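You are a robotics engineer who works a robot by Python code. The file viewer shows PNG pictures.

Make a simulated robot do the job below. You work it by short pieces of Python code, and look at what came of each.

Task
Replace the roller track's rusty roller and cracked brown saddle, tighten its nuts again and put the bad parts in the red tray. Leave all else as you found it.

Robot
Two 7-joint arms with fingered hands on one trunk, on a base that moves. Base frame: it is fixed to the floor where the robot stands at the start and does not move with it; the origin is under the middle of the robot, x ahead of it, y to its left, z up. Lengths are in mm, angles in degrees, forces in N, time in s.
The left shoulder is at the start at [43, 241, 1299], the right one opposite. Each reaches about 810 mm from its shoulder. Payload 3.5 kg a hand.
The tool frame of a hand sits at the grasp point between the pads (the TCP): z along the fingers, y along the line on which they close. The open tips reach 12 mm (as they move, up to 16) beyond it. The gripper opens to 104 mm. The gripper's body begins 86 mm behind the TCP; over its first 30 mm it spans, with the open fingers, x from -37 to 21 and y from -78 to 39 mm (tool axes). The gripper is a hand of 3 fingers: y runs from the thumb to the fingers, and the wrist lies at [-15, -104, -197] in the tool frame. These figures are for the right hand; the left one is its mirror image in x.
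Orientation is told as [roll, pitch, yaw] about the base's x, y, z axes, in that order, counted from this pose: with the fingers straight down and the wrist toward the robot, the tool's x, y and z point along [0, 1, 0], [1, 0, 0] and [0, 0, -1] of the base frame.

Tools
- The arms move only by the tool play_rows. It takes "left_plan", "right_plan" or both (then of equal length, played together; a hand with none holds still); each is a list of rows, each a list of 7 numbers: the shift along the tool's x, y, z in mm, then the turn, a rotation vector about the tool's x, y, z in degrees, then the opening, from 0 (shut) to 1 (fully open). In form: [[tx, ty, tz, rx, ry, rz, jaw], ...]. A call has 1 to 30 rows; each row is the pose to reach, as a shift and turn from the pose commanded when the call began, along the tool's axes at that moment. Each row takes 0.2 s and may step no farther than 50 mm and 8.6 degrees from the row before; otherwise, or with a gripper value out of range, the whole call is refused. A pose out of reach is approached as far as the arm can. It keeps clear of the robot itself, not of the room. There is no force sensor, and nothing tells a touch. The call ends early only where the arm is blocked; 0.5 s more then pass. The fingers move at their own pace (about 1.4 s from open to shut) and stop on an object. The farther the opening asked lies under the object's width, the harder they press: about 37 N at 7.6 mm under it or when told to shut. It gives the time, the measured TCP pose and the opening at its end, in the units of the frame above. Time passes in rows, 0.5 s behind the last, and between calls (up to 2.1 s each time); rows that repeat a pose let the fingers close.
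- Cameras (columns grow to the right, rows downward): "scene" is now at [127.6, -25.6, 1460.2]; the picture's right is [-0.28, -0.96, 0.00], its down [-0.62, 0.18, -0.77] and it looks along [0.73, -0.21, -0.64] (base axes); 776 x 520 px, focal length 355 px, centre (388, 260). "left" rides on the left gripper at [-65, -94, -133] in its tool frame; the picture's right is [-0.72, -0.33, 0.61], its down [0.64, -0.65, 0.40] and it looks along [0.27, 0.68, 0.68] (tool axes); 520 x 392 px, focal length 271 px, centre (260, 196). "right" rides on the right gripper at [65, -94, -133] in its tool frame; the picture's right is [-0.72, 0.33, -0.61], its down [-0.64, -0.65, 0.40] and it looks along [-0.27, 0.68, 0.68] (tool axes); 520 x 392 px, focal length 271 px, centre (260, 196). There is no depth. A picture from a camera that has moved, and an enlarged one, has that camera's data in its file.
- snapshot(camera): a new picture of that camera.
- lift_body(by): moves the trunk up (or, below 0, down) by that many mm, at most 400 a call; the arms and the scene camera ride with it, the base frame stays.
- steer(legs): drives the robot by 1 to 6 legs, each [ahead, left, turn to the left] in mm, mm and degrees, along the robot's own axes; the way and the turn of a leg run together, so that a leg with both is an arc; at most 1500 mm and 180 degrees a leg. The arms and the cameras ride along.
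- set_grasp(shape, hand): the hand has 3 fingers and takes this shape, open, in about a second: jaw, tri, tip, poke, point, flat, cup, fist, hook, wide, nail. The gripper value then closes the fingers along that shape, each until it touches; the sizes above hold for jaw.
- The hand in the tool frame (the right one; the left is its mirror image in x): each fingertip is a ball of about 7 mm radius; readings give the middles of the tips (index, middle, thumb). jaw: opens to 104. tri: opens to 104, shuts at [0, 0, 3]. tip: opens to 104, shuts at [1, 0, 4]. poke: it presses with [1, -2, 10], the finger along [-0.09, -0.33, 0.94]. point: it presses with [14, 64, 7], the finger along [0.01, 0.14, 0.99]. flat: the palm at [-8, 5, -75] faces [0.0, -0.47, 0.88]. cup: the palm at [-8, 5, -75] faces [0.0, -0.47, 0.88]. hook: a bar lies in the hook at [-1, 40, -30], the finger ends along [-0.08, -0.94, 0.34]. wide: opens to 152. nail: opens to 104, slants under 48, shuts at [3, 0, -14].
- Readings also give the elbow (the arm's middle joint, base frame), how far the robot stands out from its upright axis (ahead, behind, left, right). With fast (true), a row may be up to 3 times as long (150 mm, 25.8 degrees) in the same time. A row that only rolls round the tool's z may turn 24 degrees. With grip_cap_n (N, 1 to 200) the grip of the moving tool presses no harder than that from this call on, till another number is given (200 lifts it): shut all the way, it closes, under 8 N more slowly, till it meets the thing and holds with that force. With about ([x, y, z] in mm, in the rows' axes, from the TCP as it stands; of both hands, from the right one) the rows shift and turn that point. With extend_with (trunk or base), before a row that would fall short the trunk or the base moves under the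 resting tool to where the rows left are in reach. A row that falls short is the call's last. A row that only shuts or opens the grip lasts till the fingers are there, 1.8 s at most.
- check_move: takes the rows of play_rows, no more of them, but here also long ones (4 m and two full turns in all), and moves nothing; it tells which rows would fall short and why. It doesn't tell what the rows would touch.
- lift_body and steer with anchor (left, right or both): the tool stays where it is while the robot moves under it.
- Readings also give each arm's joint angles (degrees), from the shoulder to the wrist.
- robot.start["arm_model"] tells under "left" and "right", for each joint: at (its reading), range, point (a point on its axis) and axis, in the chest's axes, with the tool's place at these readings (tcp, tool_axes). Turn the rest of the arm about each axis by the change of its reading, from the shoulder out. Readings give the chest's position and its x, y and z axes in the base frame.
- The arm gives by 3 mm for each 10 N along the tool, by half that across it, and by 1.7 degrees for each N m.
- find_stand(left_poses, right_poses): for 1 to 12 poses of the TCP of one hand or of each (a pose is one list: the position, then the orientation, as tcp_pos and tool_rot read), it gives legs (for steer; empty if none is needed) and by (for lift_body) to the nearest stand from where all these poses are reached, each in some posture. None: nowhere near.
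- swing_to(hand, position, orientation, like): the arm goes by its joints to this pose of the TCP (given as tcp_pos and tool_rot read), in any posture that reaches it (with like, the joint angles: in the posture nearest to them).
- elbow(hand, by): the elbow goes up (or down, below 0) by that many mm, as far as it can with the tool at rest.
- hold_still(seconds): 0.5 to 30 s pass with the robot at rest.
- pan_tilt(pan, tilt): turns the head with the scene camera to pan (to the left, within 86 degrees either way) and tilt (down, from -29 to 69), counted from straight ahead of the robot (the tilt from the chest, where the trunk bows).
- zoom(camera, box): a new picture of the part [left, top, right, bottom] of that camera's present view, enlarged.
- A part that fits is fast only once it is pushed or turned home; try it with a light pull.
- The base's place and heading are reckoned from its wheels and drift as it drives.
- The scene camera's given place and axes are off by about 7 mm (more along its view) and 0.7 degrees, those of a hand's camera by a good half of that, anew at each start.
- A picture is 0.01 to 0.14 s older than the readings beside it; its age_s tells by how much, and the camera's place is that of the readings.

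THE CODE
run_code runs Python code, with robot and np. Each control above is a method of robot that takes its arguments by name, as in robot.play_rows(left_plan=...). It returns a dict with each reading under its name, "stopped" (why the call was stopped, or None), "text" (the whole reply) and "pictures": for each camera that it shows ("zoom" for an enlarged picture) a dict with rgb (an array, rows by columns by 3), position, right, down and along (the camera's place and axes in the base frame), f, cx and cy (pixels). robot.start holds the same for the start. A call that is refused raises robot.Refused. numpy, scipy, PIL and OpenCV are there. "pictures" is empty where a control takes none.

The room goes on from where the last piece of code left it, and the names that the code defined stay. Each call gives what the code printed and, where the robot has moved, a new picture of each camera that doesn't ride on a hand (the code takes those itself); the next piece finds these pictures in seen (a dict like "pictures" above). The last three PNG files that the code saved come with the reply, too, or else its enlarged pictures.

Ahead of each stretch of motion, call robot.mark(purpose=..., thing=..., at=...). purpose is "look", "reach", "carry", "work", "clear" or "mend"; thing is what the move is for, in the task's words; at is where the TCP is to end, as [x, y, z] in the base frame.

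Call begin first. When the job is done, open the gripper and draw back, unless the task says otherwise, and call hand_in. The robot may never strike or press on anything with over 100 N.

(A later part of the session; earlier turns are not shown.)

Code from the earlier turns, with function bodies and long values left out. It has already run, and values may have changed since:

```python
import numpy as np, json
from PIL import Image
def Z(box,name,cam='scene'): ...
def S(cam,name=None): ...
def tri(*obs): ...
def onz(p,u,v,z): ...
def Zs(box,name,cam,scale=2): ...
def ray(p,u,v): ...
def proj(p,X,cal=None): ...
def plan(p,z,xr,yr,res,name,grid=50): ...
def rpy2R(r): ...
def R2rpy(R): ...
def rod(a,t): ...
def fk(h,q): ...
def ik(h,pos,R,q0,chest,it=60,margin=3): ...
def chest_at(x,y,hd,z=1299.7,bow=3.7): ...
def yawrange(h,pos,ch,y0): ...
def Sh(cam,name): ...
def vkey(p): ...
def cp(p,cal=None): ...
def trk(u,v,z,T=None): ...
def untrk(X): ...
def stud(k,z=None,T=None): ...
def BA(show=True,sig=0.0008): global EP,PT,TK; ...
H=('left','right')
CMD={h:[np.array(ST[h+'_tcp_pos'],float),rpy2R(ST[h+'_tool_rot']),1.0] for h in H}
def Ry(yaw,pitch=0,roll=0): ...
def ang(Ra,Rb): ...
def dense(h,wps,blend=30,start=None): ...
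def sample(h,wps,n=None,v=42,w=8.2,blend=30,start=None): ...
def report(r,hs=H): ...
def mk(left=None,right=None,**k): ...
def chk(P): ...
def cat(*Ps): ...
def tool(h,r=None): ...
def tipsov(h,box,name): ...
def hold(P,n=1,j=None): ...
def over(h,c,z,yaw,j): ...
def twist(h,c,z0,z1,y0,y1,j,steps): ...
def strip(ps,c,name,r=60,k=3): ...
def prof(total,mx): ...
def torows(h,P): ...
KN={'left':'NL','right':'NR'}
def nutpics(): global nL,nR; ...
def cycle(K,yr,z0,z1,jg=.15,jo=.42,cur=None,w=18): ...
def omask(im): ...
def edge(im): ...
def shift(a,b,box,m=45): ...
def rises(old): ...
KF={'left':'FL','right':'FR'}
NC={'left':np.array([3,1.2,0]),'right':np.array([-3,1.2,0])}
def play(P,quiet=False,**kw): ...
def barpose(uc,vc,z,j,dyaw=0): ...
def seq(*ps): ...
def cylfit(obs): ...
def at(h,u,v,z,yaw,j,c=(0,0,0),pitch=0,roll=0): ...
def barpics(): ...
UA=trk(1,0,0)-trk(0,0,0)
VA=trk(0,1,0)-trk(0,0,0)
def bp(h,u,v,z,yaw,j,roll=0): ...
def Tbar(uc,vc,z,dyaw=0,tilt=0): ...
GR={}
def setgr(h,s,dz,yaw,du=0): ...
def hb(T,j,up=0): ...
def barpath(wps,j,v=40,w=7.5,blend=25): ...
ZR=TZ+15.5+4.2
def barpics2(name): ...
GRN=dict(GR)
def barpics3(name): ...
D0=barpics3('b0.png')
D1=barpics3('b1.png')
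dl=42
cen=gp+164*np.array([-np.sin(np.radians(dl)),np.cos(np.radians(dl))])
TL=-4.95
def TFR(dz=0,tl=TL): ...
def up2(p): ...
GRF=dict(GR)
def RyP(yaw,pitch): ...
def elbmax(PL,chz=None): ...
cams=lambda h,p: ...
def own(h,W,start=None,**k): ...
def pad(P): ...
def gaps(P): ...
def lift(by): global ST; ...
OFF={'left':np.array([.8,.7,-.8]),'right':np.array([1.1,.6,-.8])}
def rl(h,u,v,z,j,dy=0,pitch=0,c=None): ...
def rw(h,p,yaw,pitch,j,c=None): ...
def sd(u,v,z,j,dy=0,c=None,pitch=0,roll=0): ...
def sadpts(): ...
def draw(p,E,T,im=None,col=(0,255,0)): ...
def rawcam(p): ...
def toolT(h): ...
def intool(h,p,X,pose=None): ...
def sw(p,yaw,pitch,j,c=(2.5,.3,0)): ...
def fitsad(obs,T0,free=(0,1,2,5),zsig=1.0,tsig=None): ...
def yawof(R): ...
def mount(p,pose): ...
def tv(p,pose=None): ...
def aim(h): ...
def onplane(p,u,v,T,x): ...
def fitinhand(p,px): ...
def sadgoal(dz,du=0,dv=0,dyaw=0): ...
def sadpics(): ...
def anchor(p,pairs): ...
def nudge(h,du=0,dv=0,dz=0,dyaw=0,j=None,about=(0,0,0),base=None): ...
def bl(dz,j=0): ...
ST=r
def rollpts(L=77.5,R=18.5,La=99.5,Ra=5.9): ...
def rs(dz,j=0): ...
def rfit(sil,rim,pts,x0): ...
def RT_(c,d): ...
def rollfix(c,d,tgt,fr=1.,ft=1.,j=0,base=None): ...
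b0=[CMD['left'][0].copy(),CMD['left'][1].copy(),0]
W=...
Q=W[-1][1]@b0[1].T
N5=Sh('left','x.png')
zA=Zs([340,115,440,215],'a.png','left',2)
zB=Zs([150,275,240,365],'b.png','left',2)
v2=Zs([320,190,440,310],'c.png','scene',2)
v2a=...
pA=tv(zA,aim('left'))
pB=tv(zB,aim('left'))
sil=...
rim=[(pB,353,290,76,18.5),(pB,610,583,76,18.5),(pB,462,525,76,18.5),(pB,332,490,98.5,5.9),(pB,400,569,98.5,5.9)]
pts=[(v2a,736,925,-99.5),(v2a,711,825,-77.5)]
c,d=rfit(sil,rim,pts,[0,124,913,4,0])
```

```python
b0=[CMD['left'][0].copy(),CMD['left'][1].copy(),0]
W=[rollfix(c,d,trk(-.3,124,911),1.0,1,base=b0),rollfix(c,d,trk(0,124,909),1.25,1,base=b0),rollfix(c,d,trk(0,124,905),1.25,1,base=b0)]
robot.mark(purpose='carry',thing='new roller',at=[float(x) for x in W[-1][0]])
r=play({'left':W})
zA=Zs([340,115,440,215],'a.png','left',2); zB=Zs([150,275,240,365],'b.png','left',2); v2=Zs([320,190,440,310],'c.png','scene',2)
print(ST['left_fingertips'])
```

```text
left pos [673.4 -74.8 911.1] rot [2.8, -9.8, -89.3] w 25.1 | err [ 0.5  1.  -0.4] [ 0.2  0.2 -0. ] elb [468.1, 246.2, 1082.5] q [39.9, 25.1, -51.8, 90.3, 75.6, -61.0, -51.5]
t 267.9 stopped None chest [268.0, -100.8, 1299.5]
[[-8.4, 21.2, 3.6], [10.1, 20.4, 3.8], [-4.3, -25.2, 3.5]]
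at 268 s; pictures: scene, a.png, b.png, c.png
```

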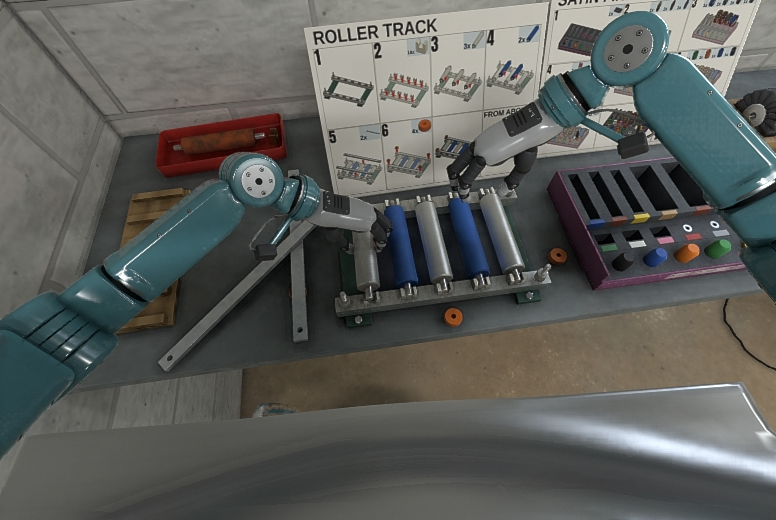

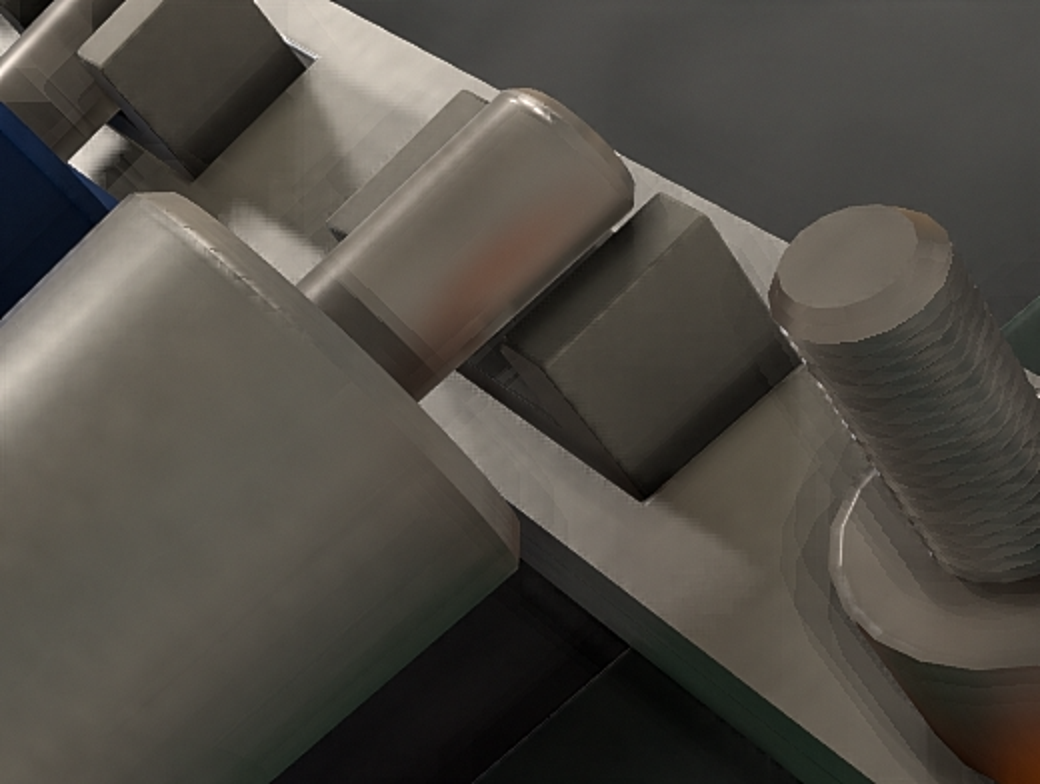

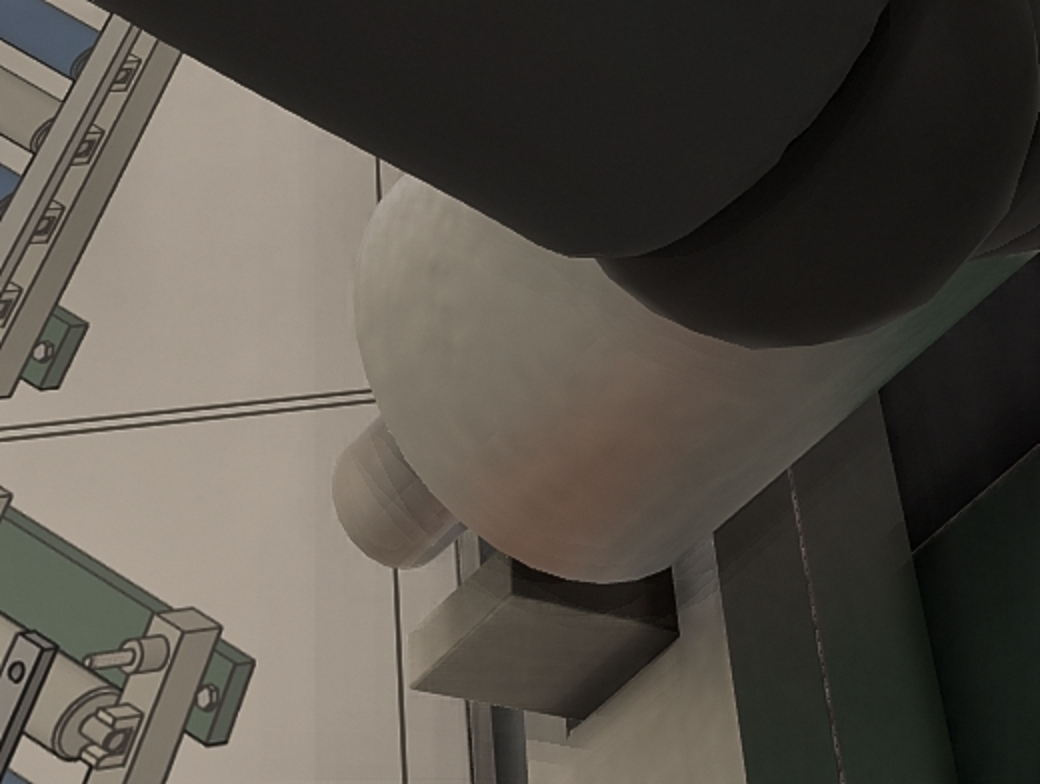

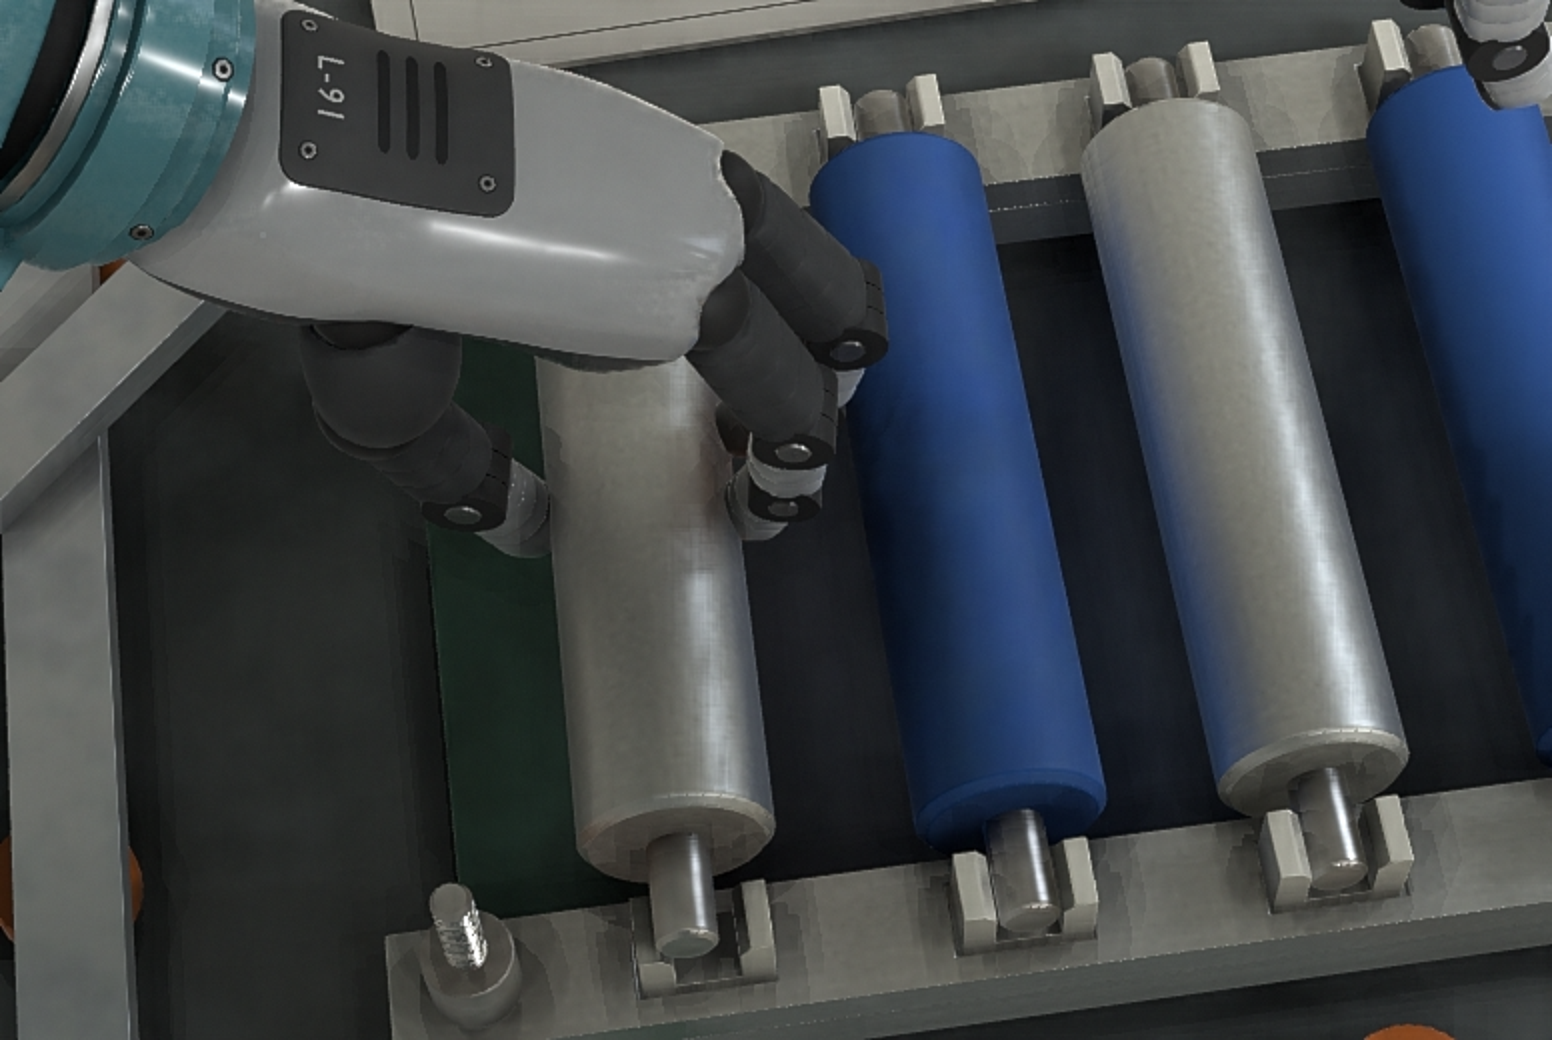

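```python
W=[rollfix(c,d,trk(0,123.7,903.5),1.0,1,base=b0),rollfix(c,d,trk(0,123.7,899),1.0,1,base=b0),rollfix(c,d,trk(0,123.7,895.2),1.0,1,base=b0)]
robot.mark(purpose='carry',thing='new roller',at=[float(x) for x in W[-1][0]])
r=play({'left':W})
zA=Zs([340,115,440,215],'a.png','left',2); zB=Zs([150,275,240,365],'b.png','left',2); v2=Zs([320,190,440,310],'c.png','scene',2)
print(ST['left_fingertips'])
```

```text
left pos [674.6 -74.5 900. ] rot [3.3, -9.9, -88.5] w 24.9 | err [ 1.7  1.6 -1.7] [ 0.2 -0.3 -0.1] elb [465.6, 247.2, 1073.4] q [38.8, 25.0, -52.0, 89.8, 74.5, -59.3, -51.7]
t 268.9 stopped None chest [267.9, -100.8, 1299.5]
[[-8.4, 21.2, 3.6], [8.9, 20.6, 3.6], [-2.2, -24.7, 3.1]]
at 269 s; pictures: scene, a.png, b.png, c.png
```

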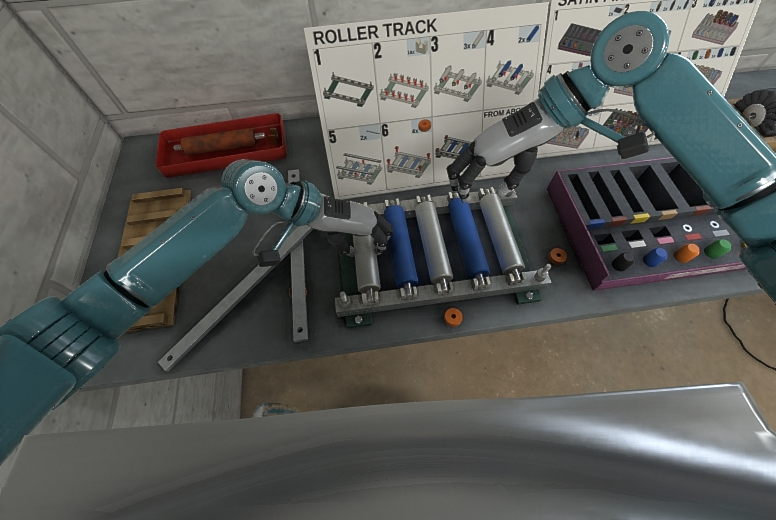

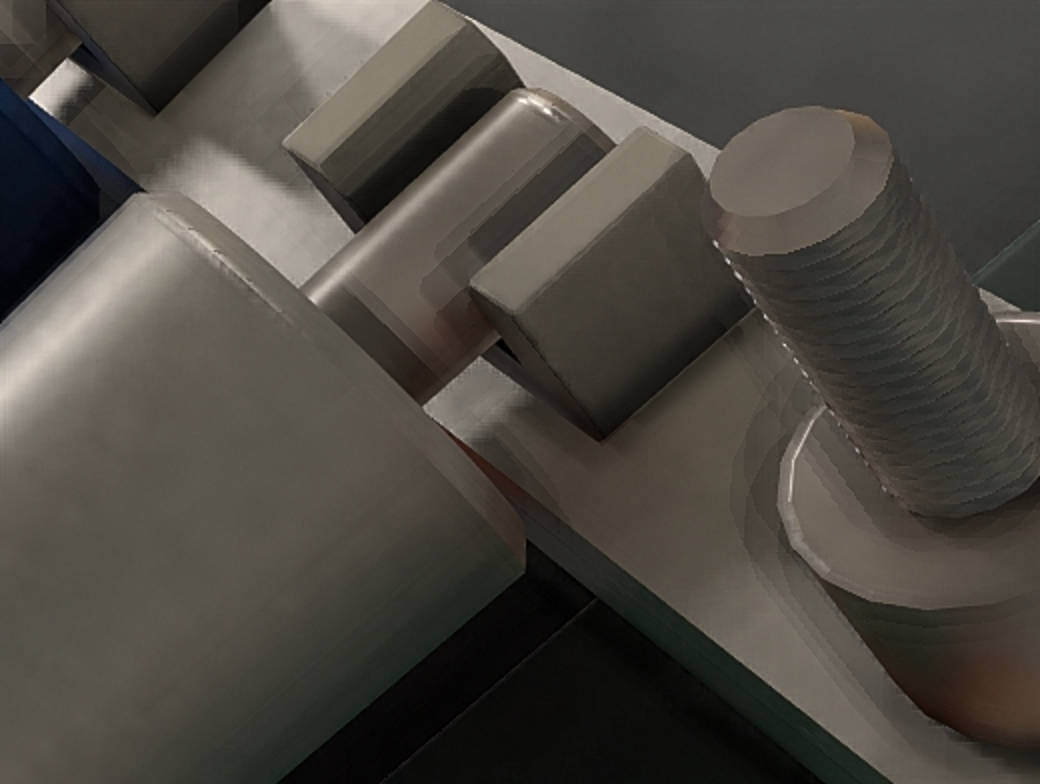

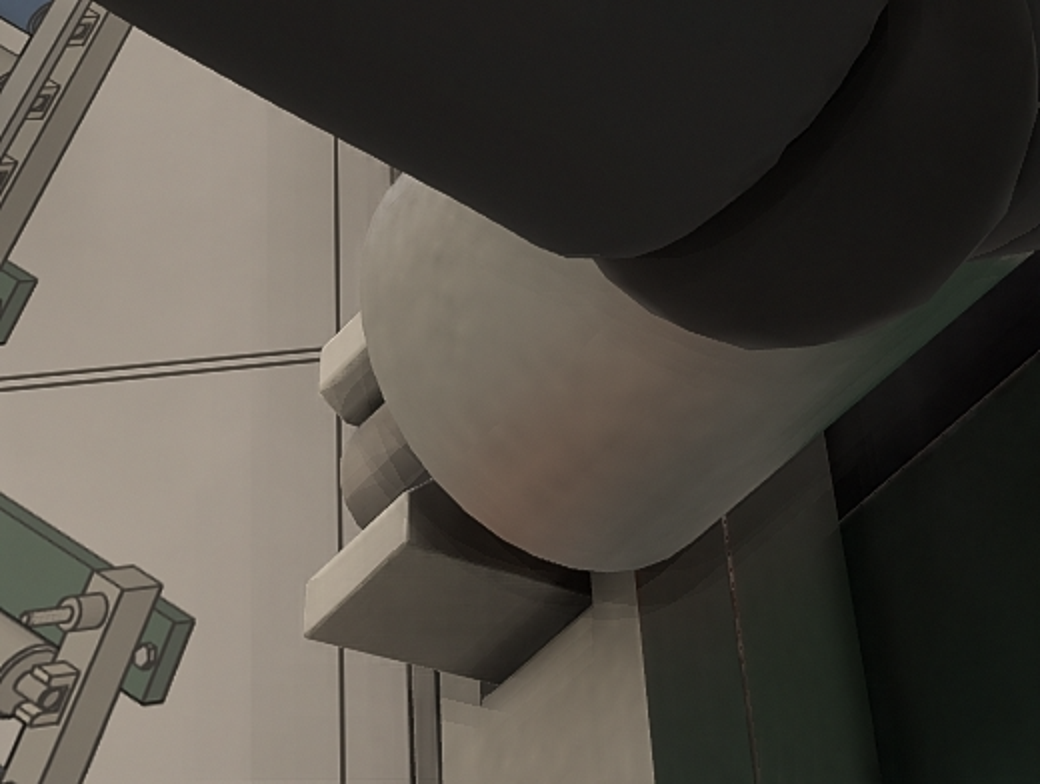

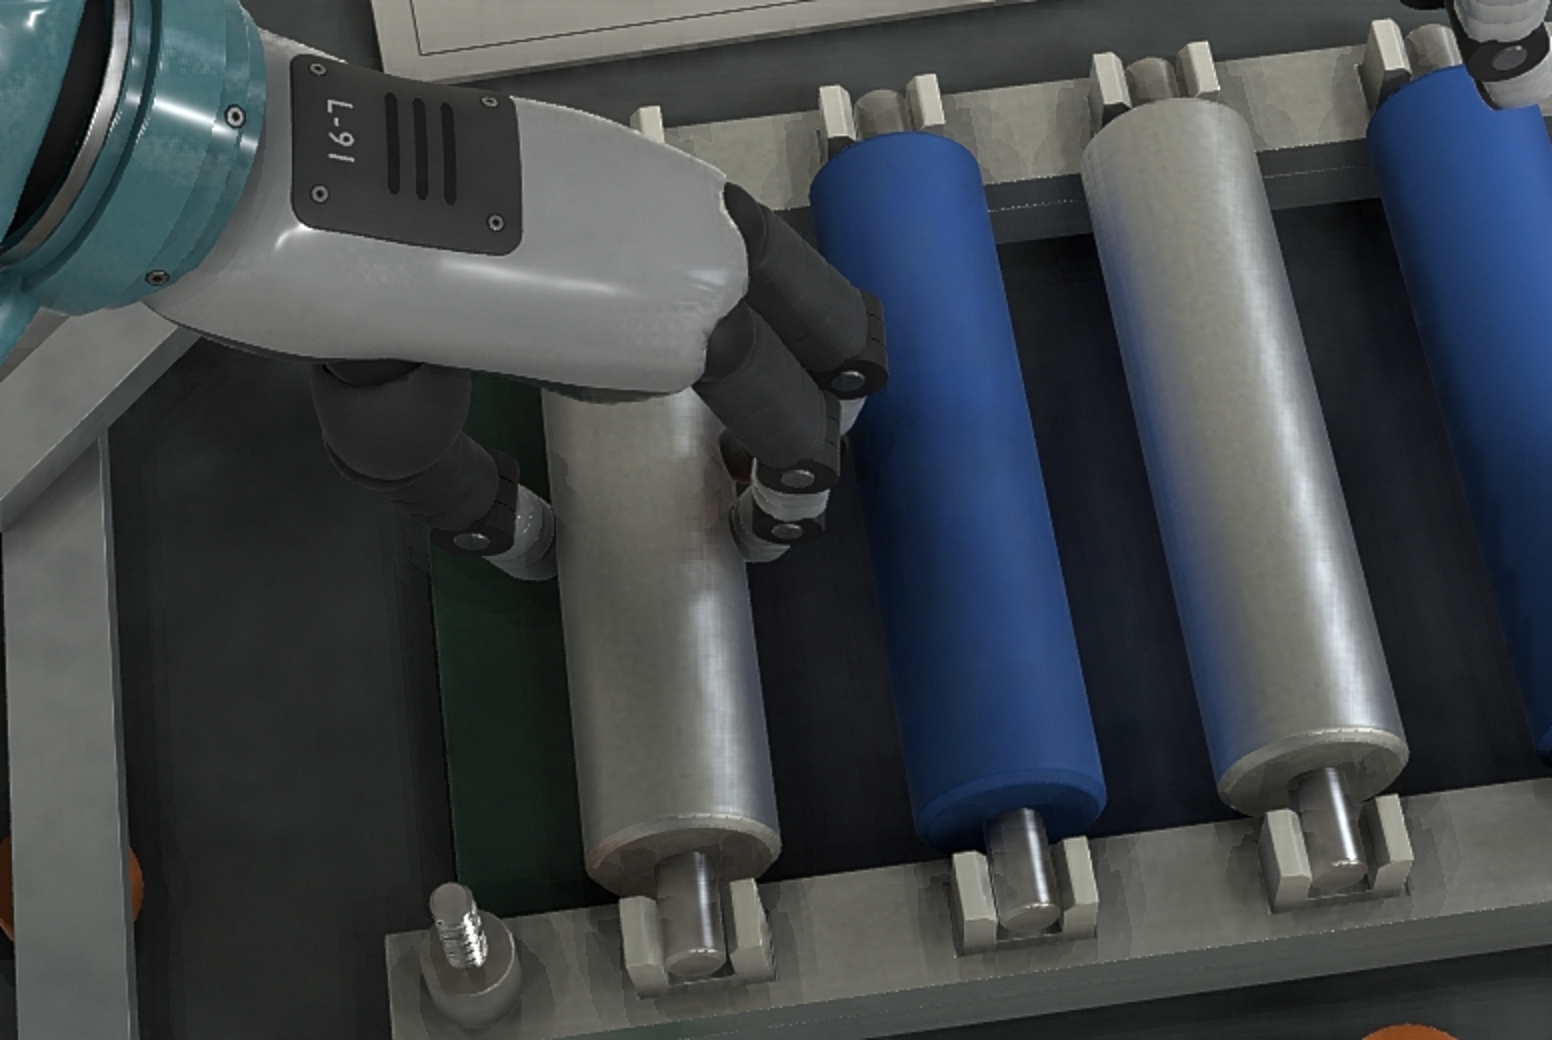

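```python
b1=nudge('left',0,-.9,-.3,.5,j=0)
W=[b1,[b1[0],b1[1],.42]]
robot.mark(purpose='clear',thing='new roller',at=[float(x) for x in b1[0]+[0,0,50]])
W+=[nudge('left',0,0,dz,0,j=.42,base=b1) for dz in (8,28,50)]
r=play({'left':W})
N5=Sh('left','a.png'); v2=Zs([320,190,440,310],'c.png','scene',2)
print(GR,GRF,GRN,KN,KF,NC,ZR)
```

```text
left pos [674.4 -75.8 950.1] rot [3.5, -9.8, -88.0] w 44.8 | err [ 1.5  1.2 -1.3] [ 0.3 -0.5 -0. ] elb [474.9, 256.3, 1092.9] q [41.9, 26.8, -50.6, 97.0, 73.9, -63.5, -43.7]
t 271.2 stopped None chest [267.7, -100.8, 1299.5]
{'right': (array([   0., -164.,    4.]), array([[ 0.,  1.,  0.],
       [ 1.,  0.,  0.],
       [ 0.,  0., -1.]])), 'left': (array([ 0., 31.,  4.]), array([[ 0.,  1.,  0.],
       [ 1.,  0.,  0.],
       [ 0.,  0., -1.]]))} {'right': (array([   0., -164.,    4.]), array([[ 0.,  1.,  0.],
       [ 1.,  0.,  0.],
       [ 0.,  0., -1.]])), 'left': (array([ 0., 31.,  4.]), array([[ 0.,  1.,  0.],
       [ 1.,  0.,  0.],
       [ 0.,  0., -1.]]))} {'right': (array([  0. , -26.5,   3.8]), array([[-1.2246468e-16, -1.0000000e+00,  0.0000000e+00],
       [-1.0000000e+00,  1.2246468e-16,  0.0000000e+00],
       [ 0.0000000e+00,  0.0000000e+00, -1.0000000e+00]])), 'left': (array([ 0. , 90.5,  5. ]), array([[ 0.,  1.,  0.],
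       [ 1.,  0.,  0.],
       [ 0.,  0., -1.]]))} {'left': 'NL', 'right': 'NR'} {'left': 'FL', 'right': 'FR'} {'left': array([3. , 1.2, 0. ]), 'right': array([-3. ,  1.2,  0. ])} 871.2
at 271 s; pictures: scene, a.png, c.png
```

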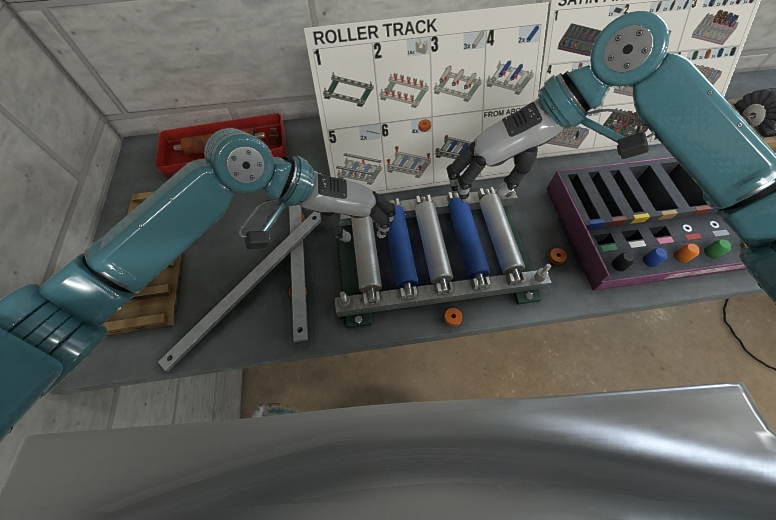

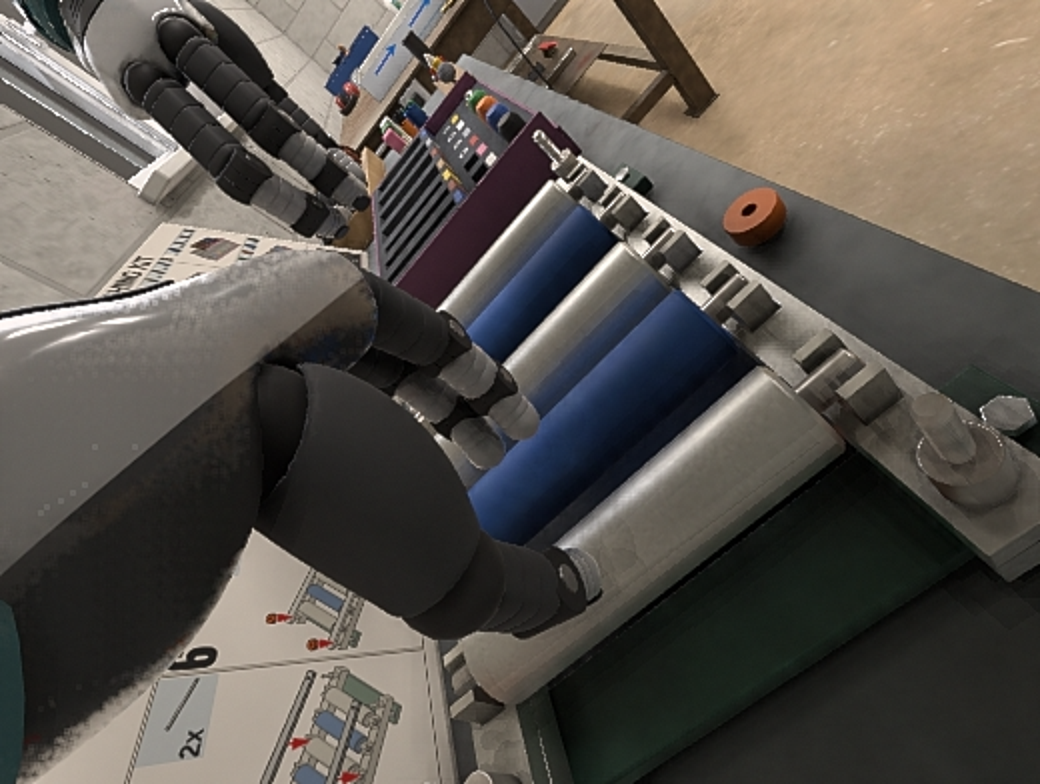

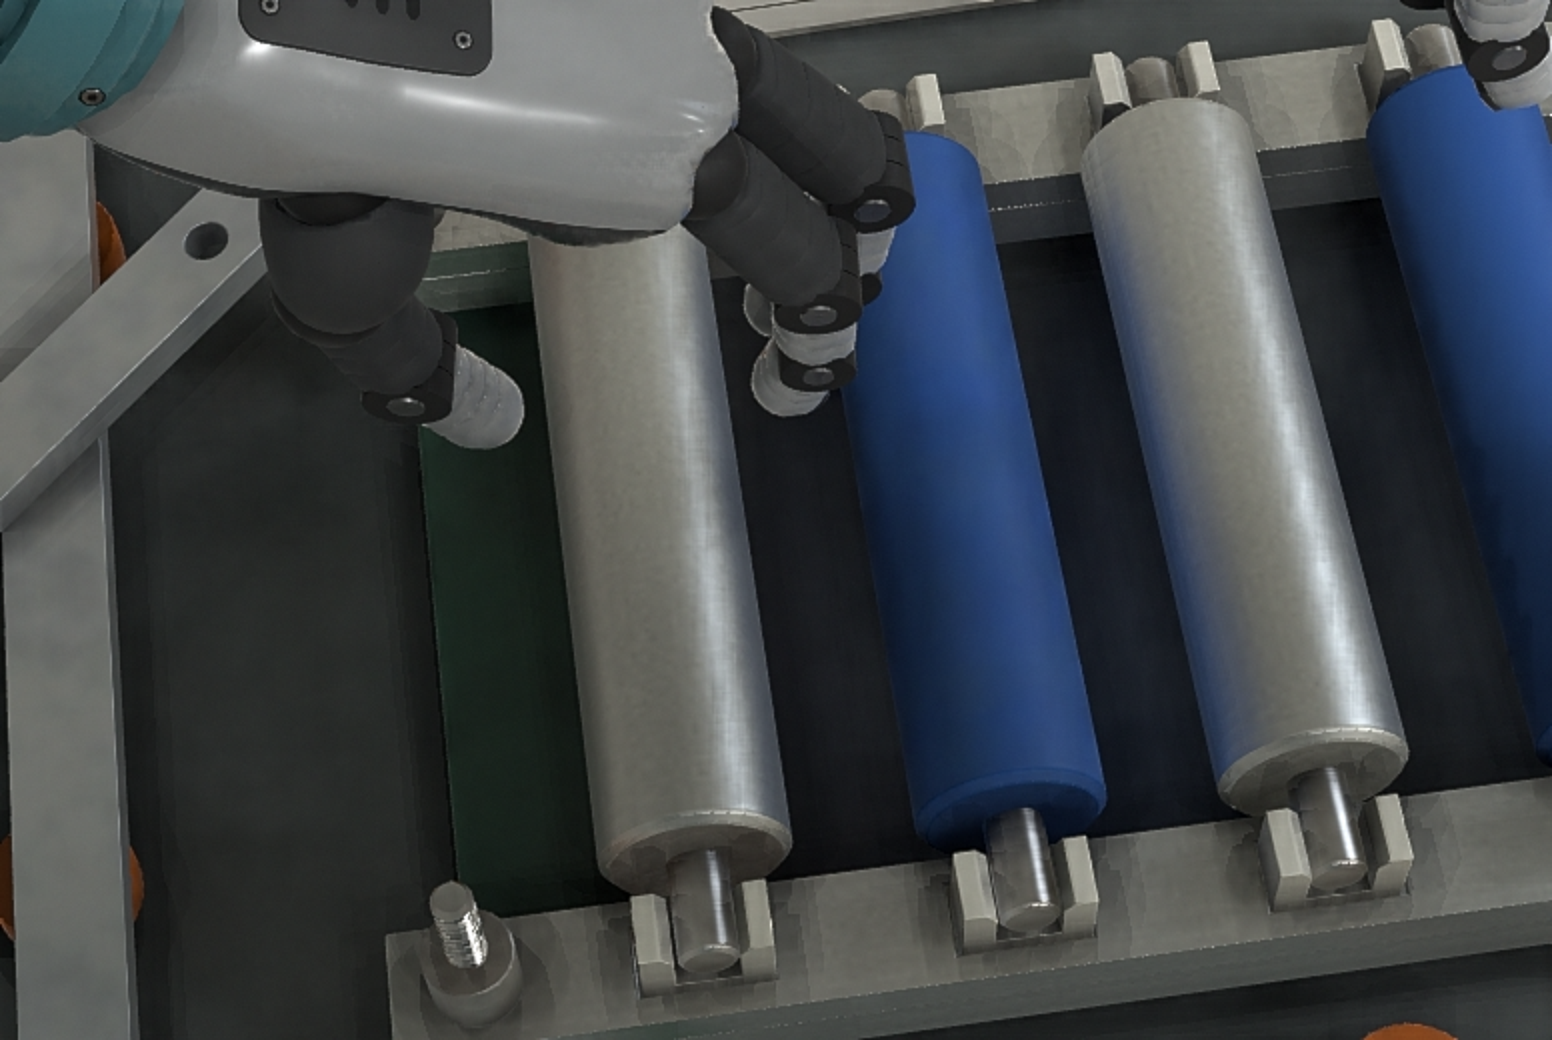

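```python
hL=Zs([140,325,220,385],'x.png','scene',1);hR=Zs([270,195,350,255],'x.png','scene',1)
for p,X in((hL,trk(-135.4,461.2,861.3)),(hR,trk(87.5,212.1,890.4))): print(proj(p,X))
Image.fromarray(np.hstack([hL['rgb'],hR['rgb']])).save('a.png')
print(cen,dl,TL,TFR(0)[0],untrk(TFR(0)[0]))
T=TFR(0);print([untrk(T[0]+T[1]@[0,s,4.2]) for s in(168,-168)])
for k in ('left','right'):print(k,CMD[k])
```

```text
[298.67087117 288.12851854]
[421.58328606 197.86711034]
[-24.73741944 336.87575138] 42 -4.95 [632.90237916 135.76440821 871.67943175] [-24.7 336.9 871.7]
[array([-137. ,  461.5,  861.4]), array([ 87. , 212.8, 890.4])]
left [array([672.94318001, -76.99023776, 951.35202895]), array([[ 0.99759345,  0.03639222,  0.05901624],
       [ 0.04607915, -0.98399592, -0.17212999],
       [ 0.05180754,  0.17443517, -0.98330481]]), 0.42]
right [array([ 684.56467237, -262.04607275, 1023.25903189]), array([[-0.99729278, -0.073354  , -0.00512941],
       [-0.07353312,  0.99486342,  0.06956763],
       [ 0.        ,  0.06975647, -0.99756405]]), 0.41]
at 271 s; pictures: x.png, a.png
```

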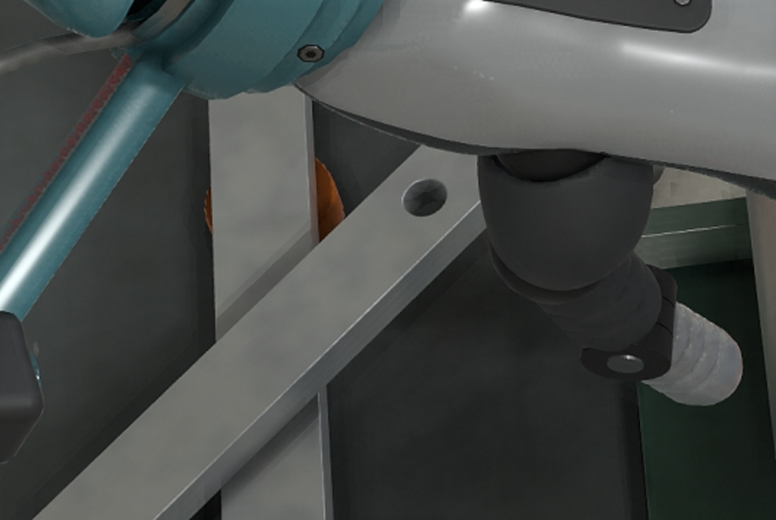

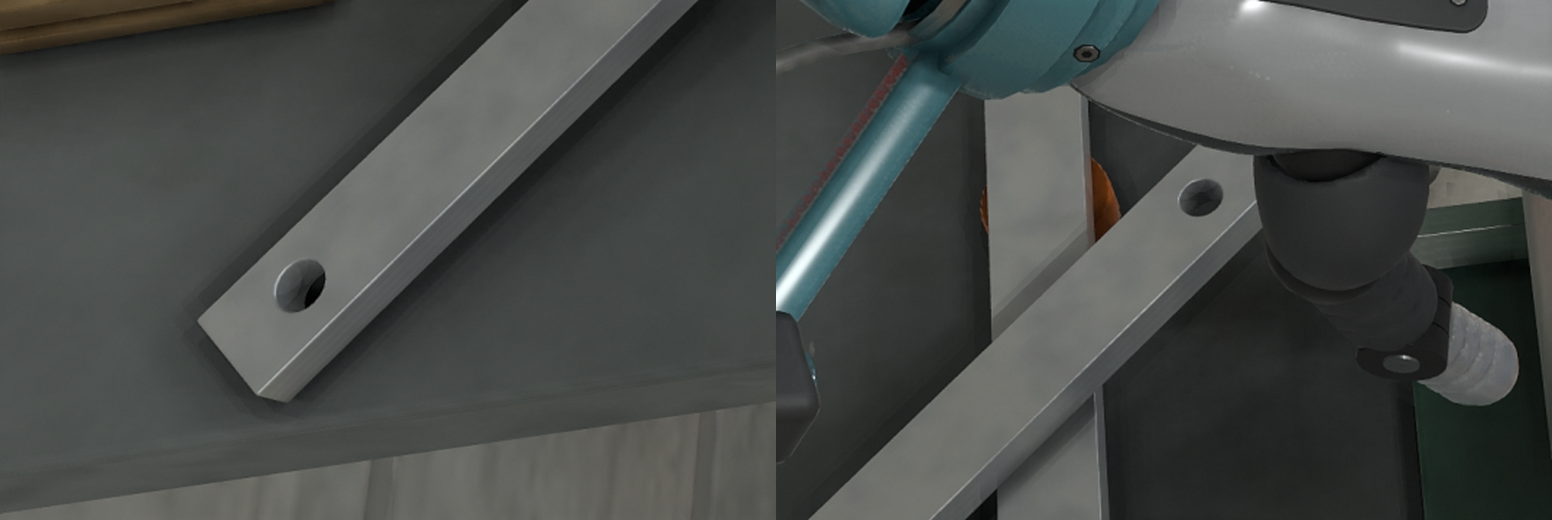

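```python
def TF2(dz=0,tl=TL): return Tbar(-24.1,336.7,871.7+dz,41.8,tl)
GR.update({h:GRF[h] for h in GRF})
A0=hb(TF2(),.34);A1=hb(TF2(),.34,up=45)
Lr=own('left',[at('left',-15,215,975,-42,.38),at('left',-40,335,955,25,.34),A1['left'],A0['left']],v=40,w=8.2)
n=len(Lr)+3
Rr=sample('right',[at('right',40,40,1005,72,.37),at('right',78,190,975,50,.34),A1['right'],A0['right']],n)
P=pad({'left':Lr,'right':Rr});gaps(P);print(elbmax(P['left']));chk(P)
for h in H: print(h,[untrk(p[0]).round().tolist() for p in P[h]])
def wr(h,p): return p[0]+p[1]@[15 if h=='left' else -15,-104,-197]
print('wrists',[round(float(np.linalg.norm(wr('left',a)-wr('right',b)))) for a,b in zip(P['left'],P['right'])])
```

```text
tcp [198, 196, 195, 194, 194, 195, 195, 196, 196, 196, 197, 198, 199, 201, 202, 203, 204, 206, 201, 196, 195, 194]
cam [405, 385, 364, 342, 320, 297, 275, 254, 234, 214, 195, 175, 157, 139, 122, 107, 94, 89, 80, 69, 65, 64]
[300, 314, 327, 337, 345, 352, 358, 363, 366, 369, 370, 371, 371, 371, 371, 371, 370, 363, 359, 359, 359, 359]
22 rows: every row is in reach
left fingertips at the last pose, as now bent (base frame): [[636.0, 174.0, 870.0], [624.0, 186.0, 868.0], [590.0, 134.0, 870.0]]
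right fingertips at the last pose, as now bent (base frame): [[768.0, 46.0, 885.0], [781.0, 35.0, 888.0], [732.0, 1.0, 887.0]]
left [[-2.0, 130.0, 954.0], [-4.0, 146.0, 958.0], [-7.0, 162.0, 962.0], [-10.0, 177.0, 966.0], [-12.0, 193.0, 970.0], [-15.0, 208.0, 972.0], [-18.0, 223.0, 973.0], [-20.0, 237.0, 972.0], [-23.0, 251.0, 970.0], [-26.0, 266.0, 968.0], [-29.0, 280.0, 965.0], [-32.0, 294.0, 963.0], [-35.0, 308.0, 960.0], [-38.0, 322.0, 957.0], [-41.0, 334.0, 951.0], [-44.0, 346.0, 940.0], [-46.0, 356.0, 925.0], [-47.0, 360.0, 891.0], [-46.0, 359.0, 874.0], [-46.0, 359.0, 874.0], [-46.0, 359.0, 874.0], [-46.0, 359.0, 874.0]]
right [[1.0, -55.0, 1022.0], [7.0, -40.0, 1019.0], [14.0, -24.0, 1017.0], [20.0, -9.0, 1014.0], [26.0, 6.0, 1011.0], [32.0, 22.0, 1009.0], [37.0, 38.0, 1006.0], [42.0, 54.0, 1003.0], [47.0, 71.0, 1000.0], [51.0, 87.0, 996.0], [55.0, 104.0, 993.0], [59.0, 120.0, 990.0], [63.0, 136.0, 986.0], [68.0, 153.0, 983.0], [72.0, 169.0, 980.0], [75.0, 185.0, 973.0], [78.0, 198.0, 962.0], [80.0, 208.0, 948.0], [81.0, 215.0, 933.0], [82.0, 216.0, 916.0], [83.0, 215.0, 898.0], [83.0, 215.0, 891.0]]
wrists [444, 437, 428, 418, 407, 395, 384, 373, 362, 350, 338, 324, 310, 296, 282, 268, 255, 243, 232, 226, 225, 224]
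at 271 s; pictures: scene
```

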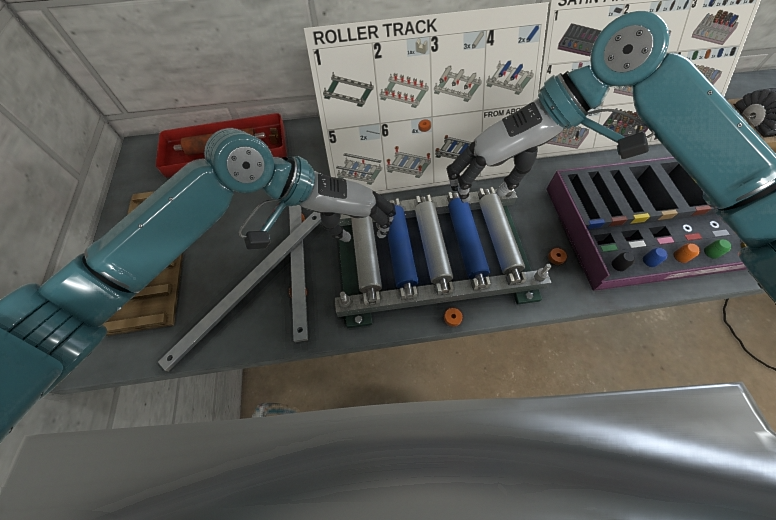

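```python
Lr=own('left',[at('left',-15,215,975,-42,.38),at('left',-40,340,950,28,.34),hb(TF2(),.34,up=38)['left']],v=40,w=8.3)
Lr+=[hb(TF2(),.34,up=z)['left'] for z in (20,7,0)]
Rr=sample('right',[at('right',40,40,1005,72,.37),at('right',78,195,970,50,.34),hb(TF2(),.34,up=40)['right'],hb(TF2(),.34,up=8)['right']],len(Lr))+[A0['right']]
P=pad({'left':Lr,'right':Rr});gaps(P);print(elbmax(P['left']))
robot.mark(purpose='reach',thing='far keeper bar',at=[float(x) for x in A0['left'][0]])
r=play(P)
G0=barpics3('a.png');Sh('left','b.png');Sh('right','c.png');
```

```text
tcp [198, 196, 194, 194, 194, 194, 194, 194, 194, 194, 195, 196, 197, 198, 199, 200, 202, 200, 196, 195, 195, 194]
cam [405, 385, 363, 341, 317, 294, 272, 251, 231, 211, 191, 171, 152, 134, 117, 102, 90, 76, 67, 65, 65, 64]
[300, 315, 327, 337, 345, 352, 358, 363, 366, 369, 370, 370, 370, 370, 370, 369, 369, 368, 364, 361, 359, 359]
left pos [610.1 157.9 872.5] rot [-4.9, -0.1, 46.0] w 36.7 | err [-0.4  1.4 -1.6] [ 0.1 -0.   0. ] elb [304.6, 284.8, 1033.4] q [1.7, 31.2, -31.9, 123.4, -11.5, -95.4, 84.2]
right pos [752.2  21.3 891. ] rot [-5.2, 0.0, 45.7] w 35.6 | err [ 2.5 -0.4  0.4] [-0.2 -0.2 -0.3] elb [540.5, -290.5, 1135.9] q [59.4, -4.4, -80.1, 60.9, 34.5, -50.8, 25.0]
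t 276.1 stopped None chest [267.9, -100.4, 1301.2]
at 276 s; pictures: scene, a.png, b.png, c.png
```

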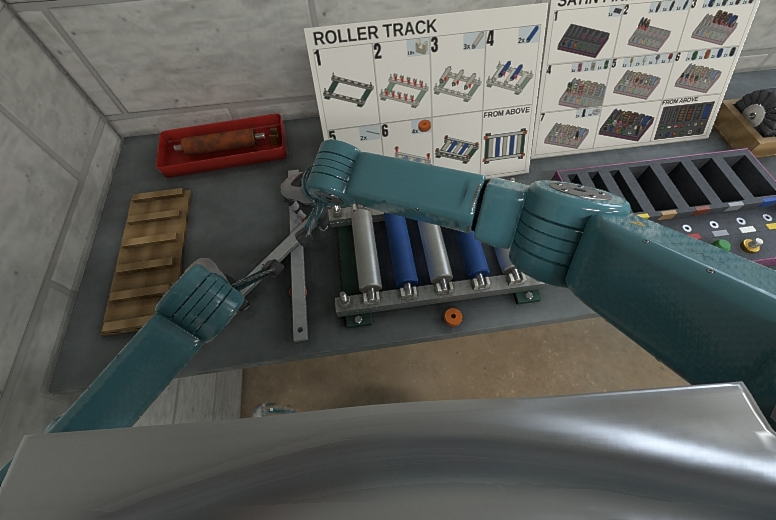

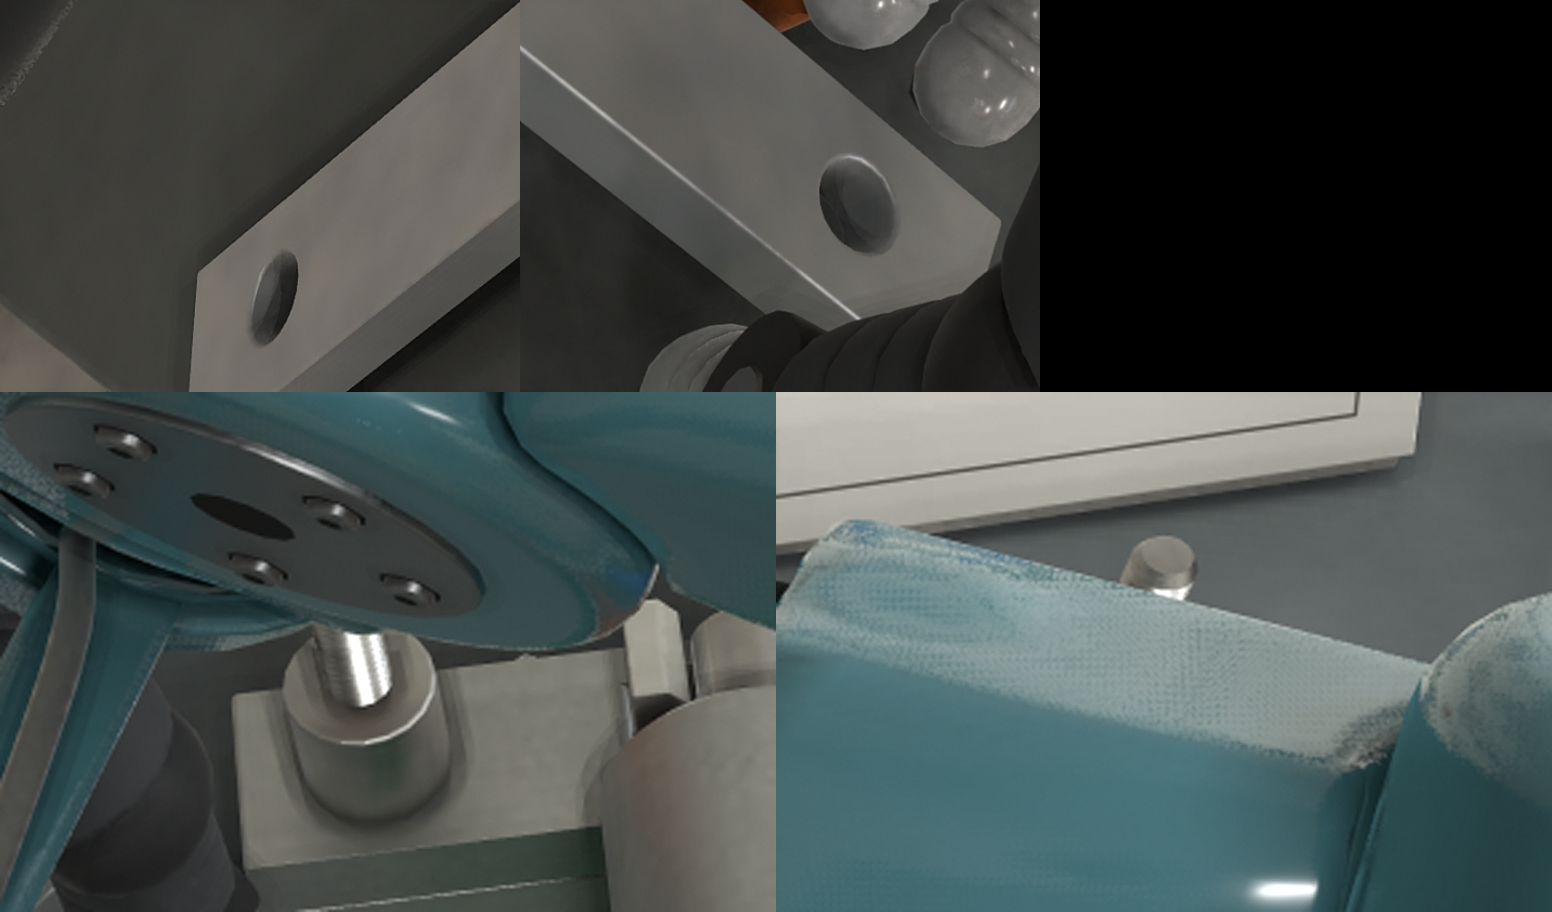

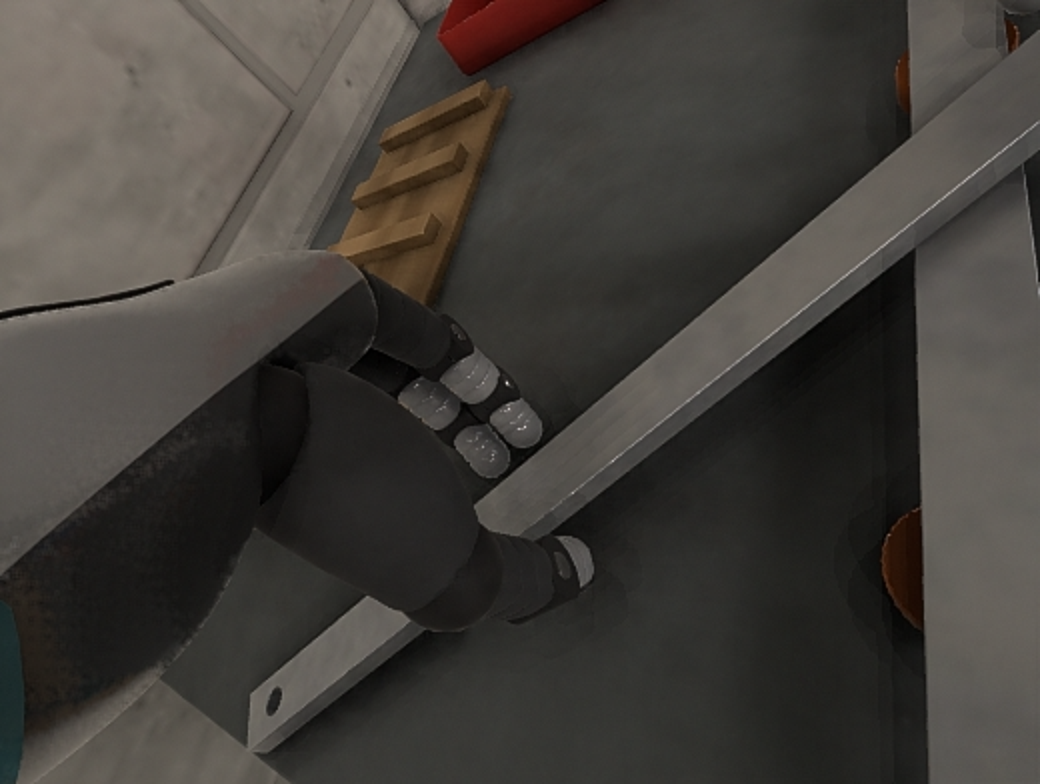

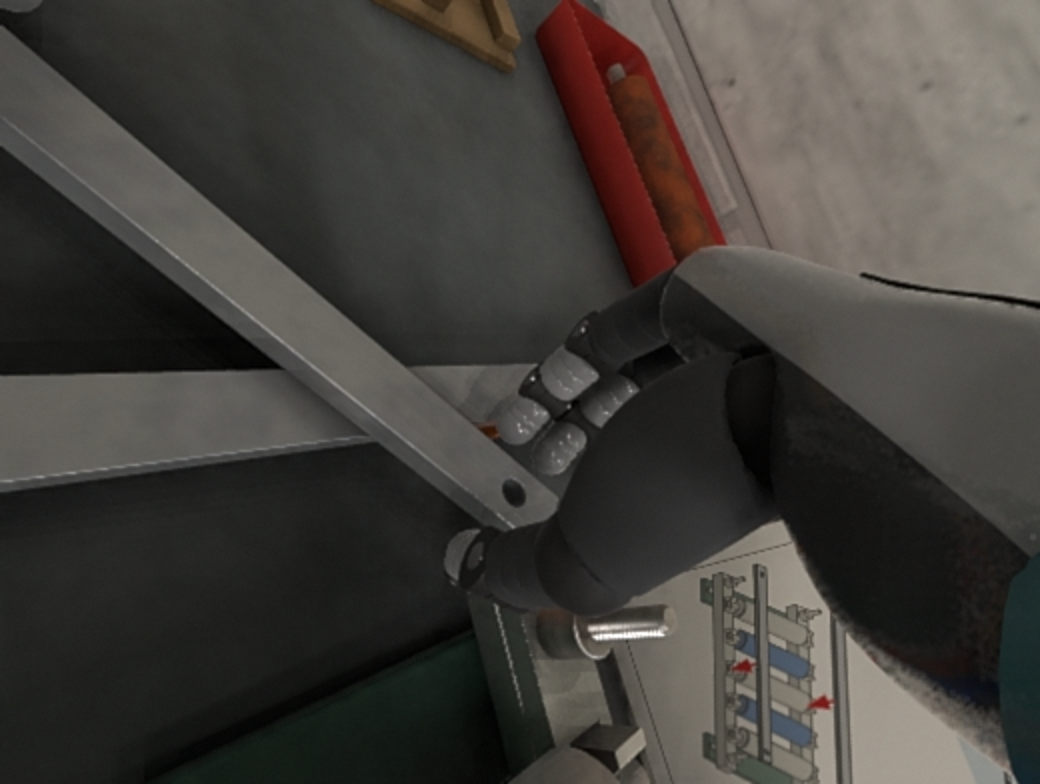

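```python
def cmp(sets,name,k=2):
    Image.fromarray(np.vstack([np.hstack([p['rgb'] for p in s[:k]]) for s in sets])).save(name)
cmp([D0,D1,G0],'a.png')
```

```text
at 276 s; pictures: a.png
```

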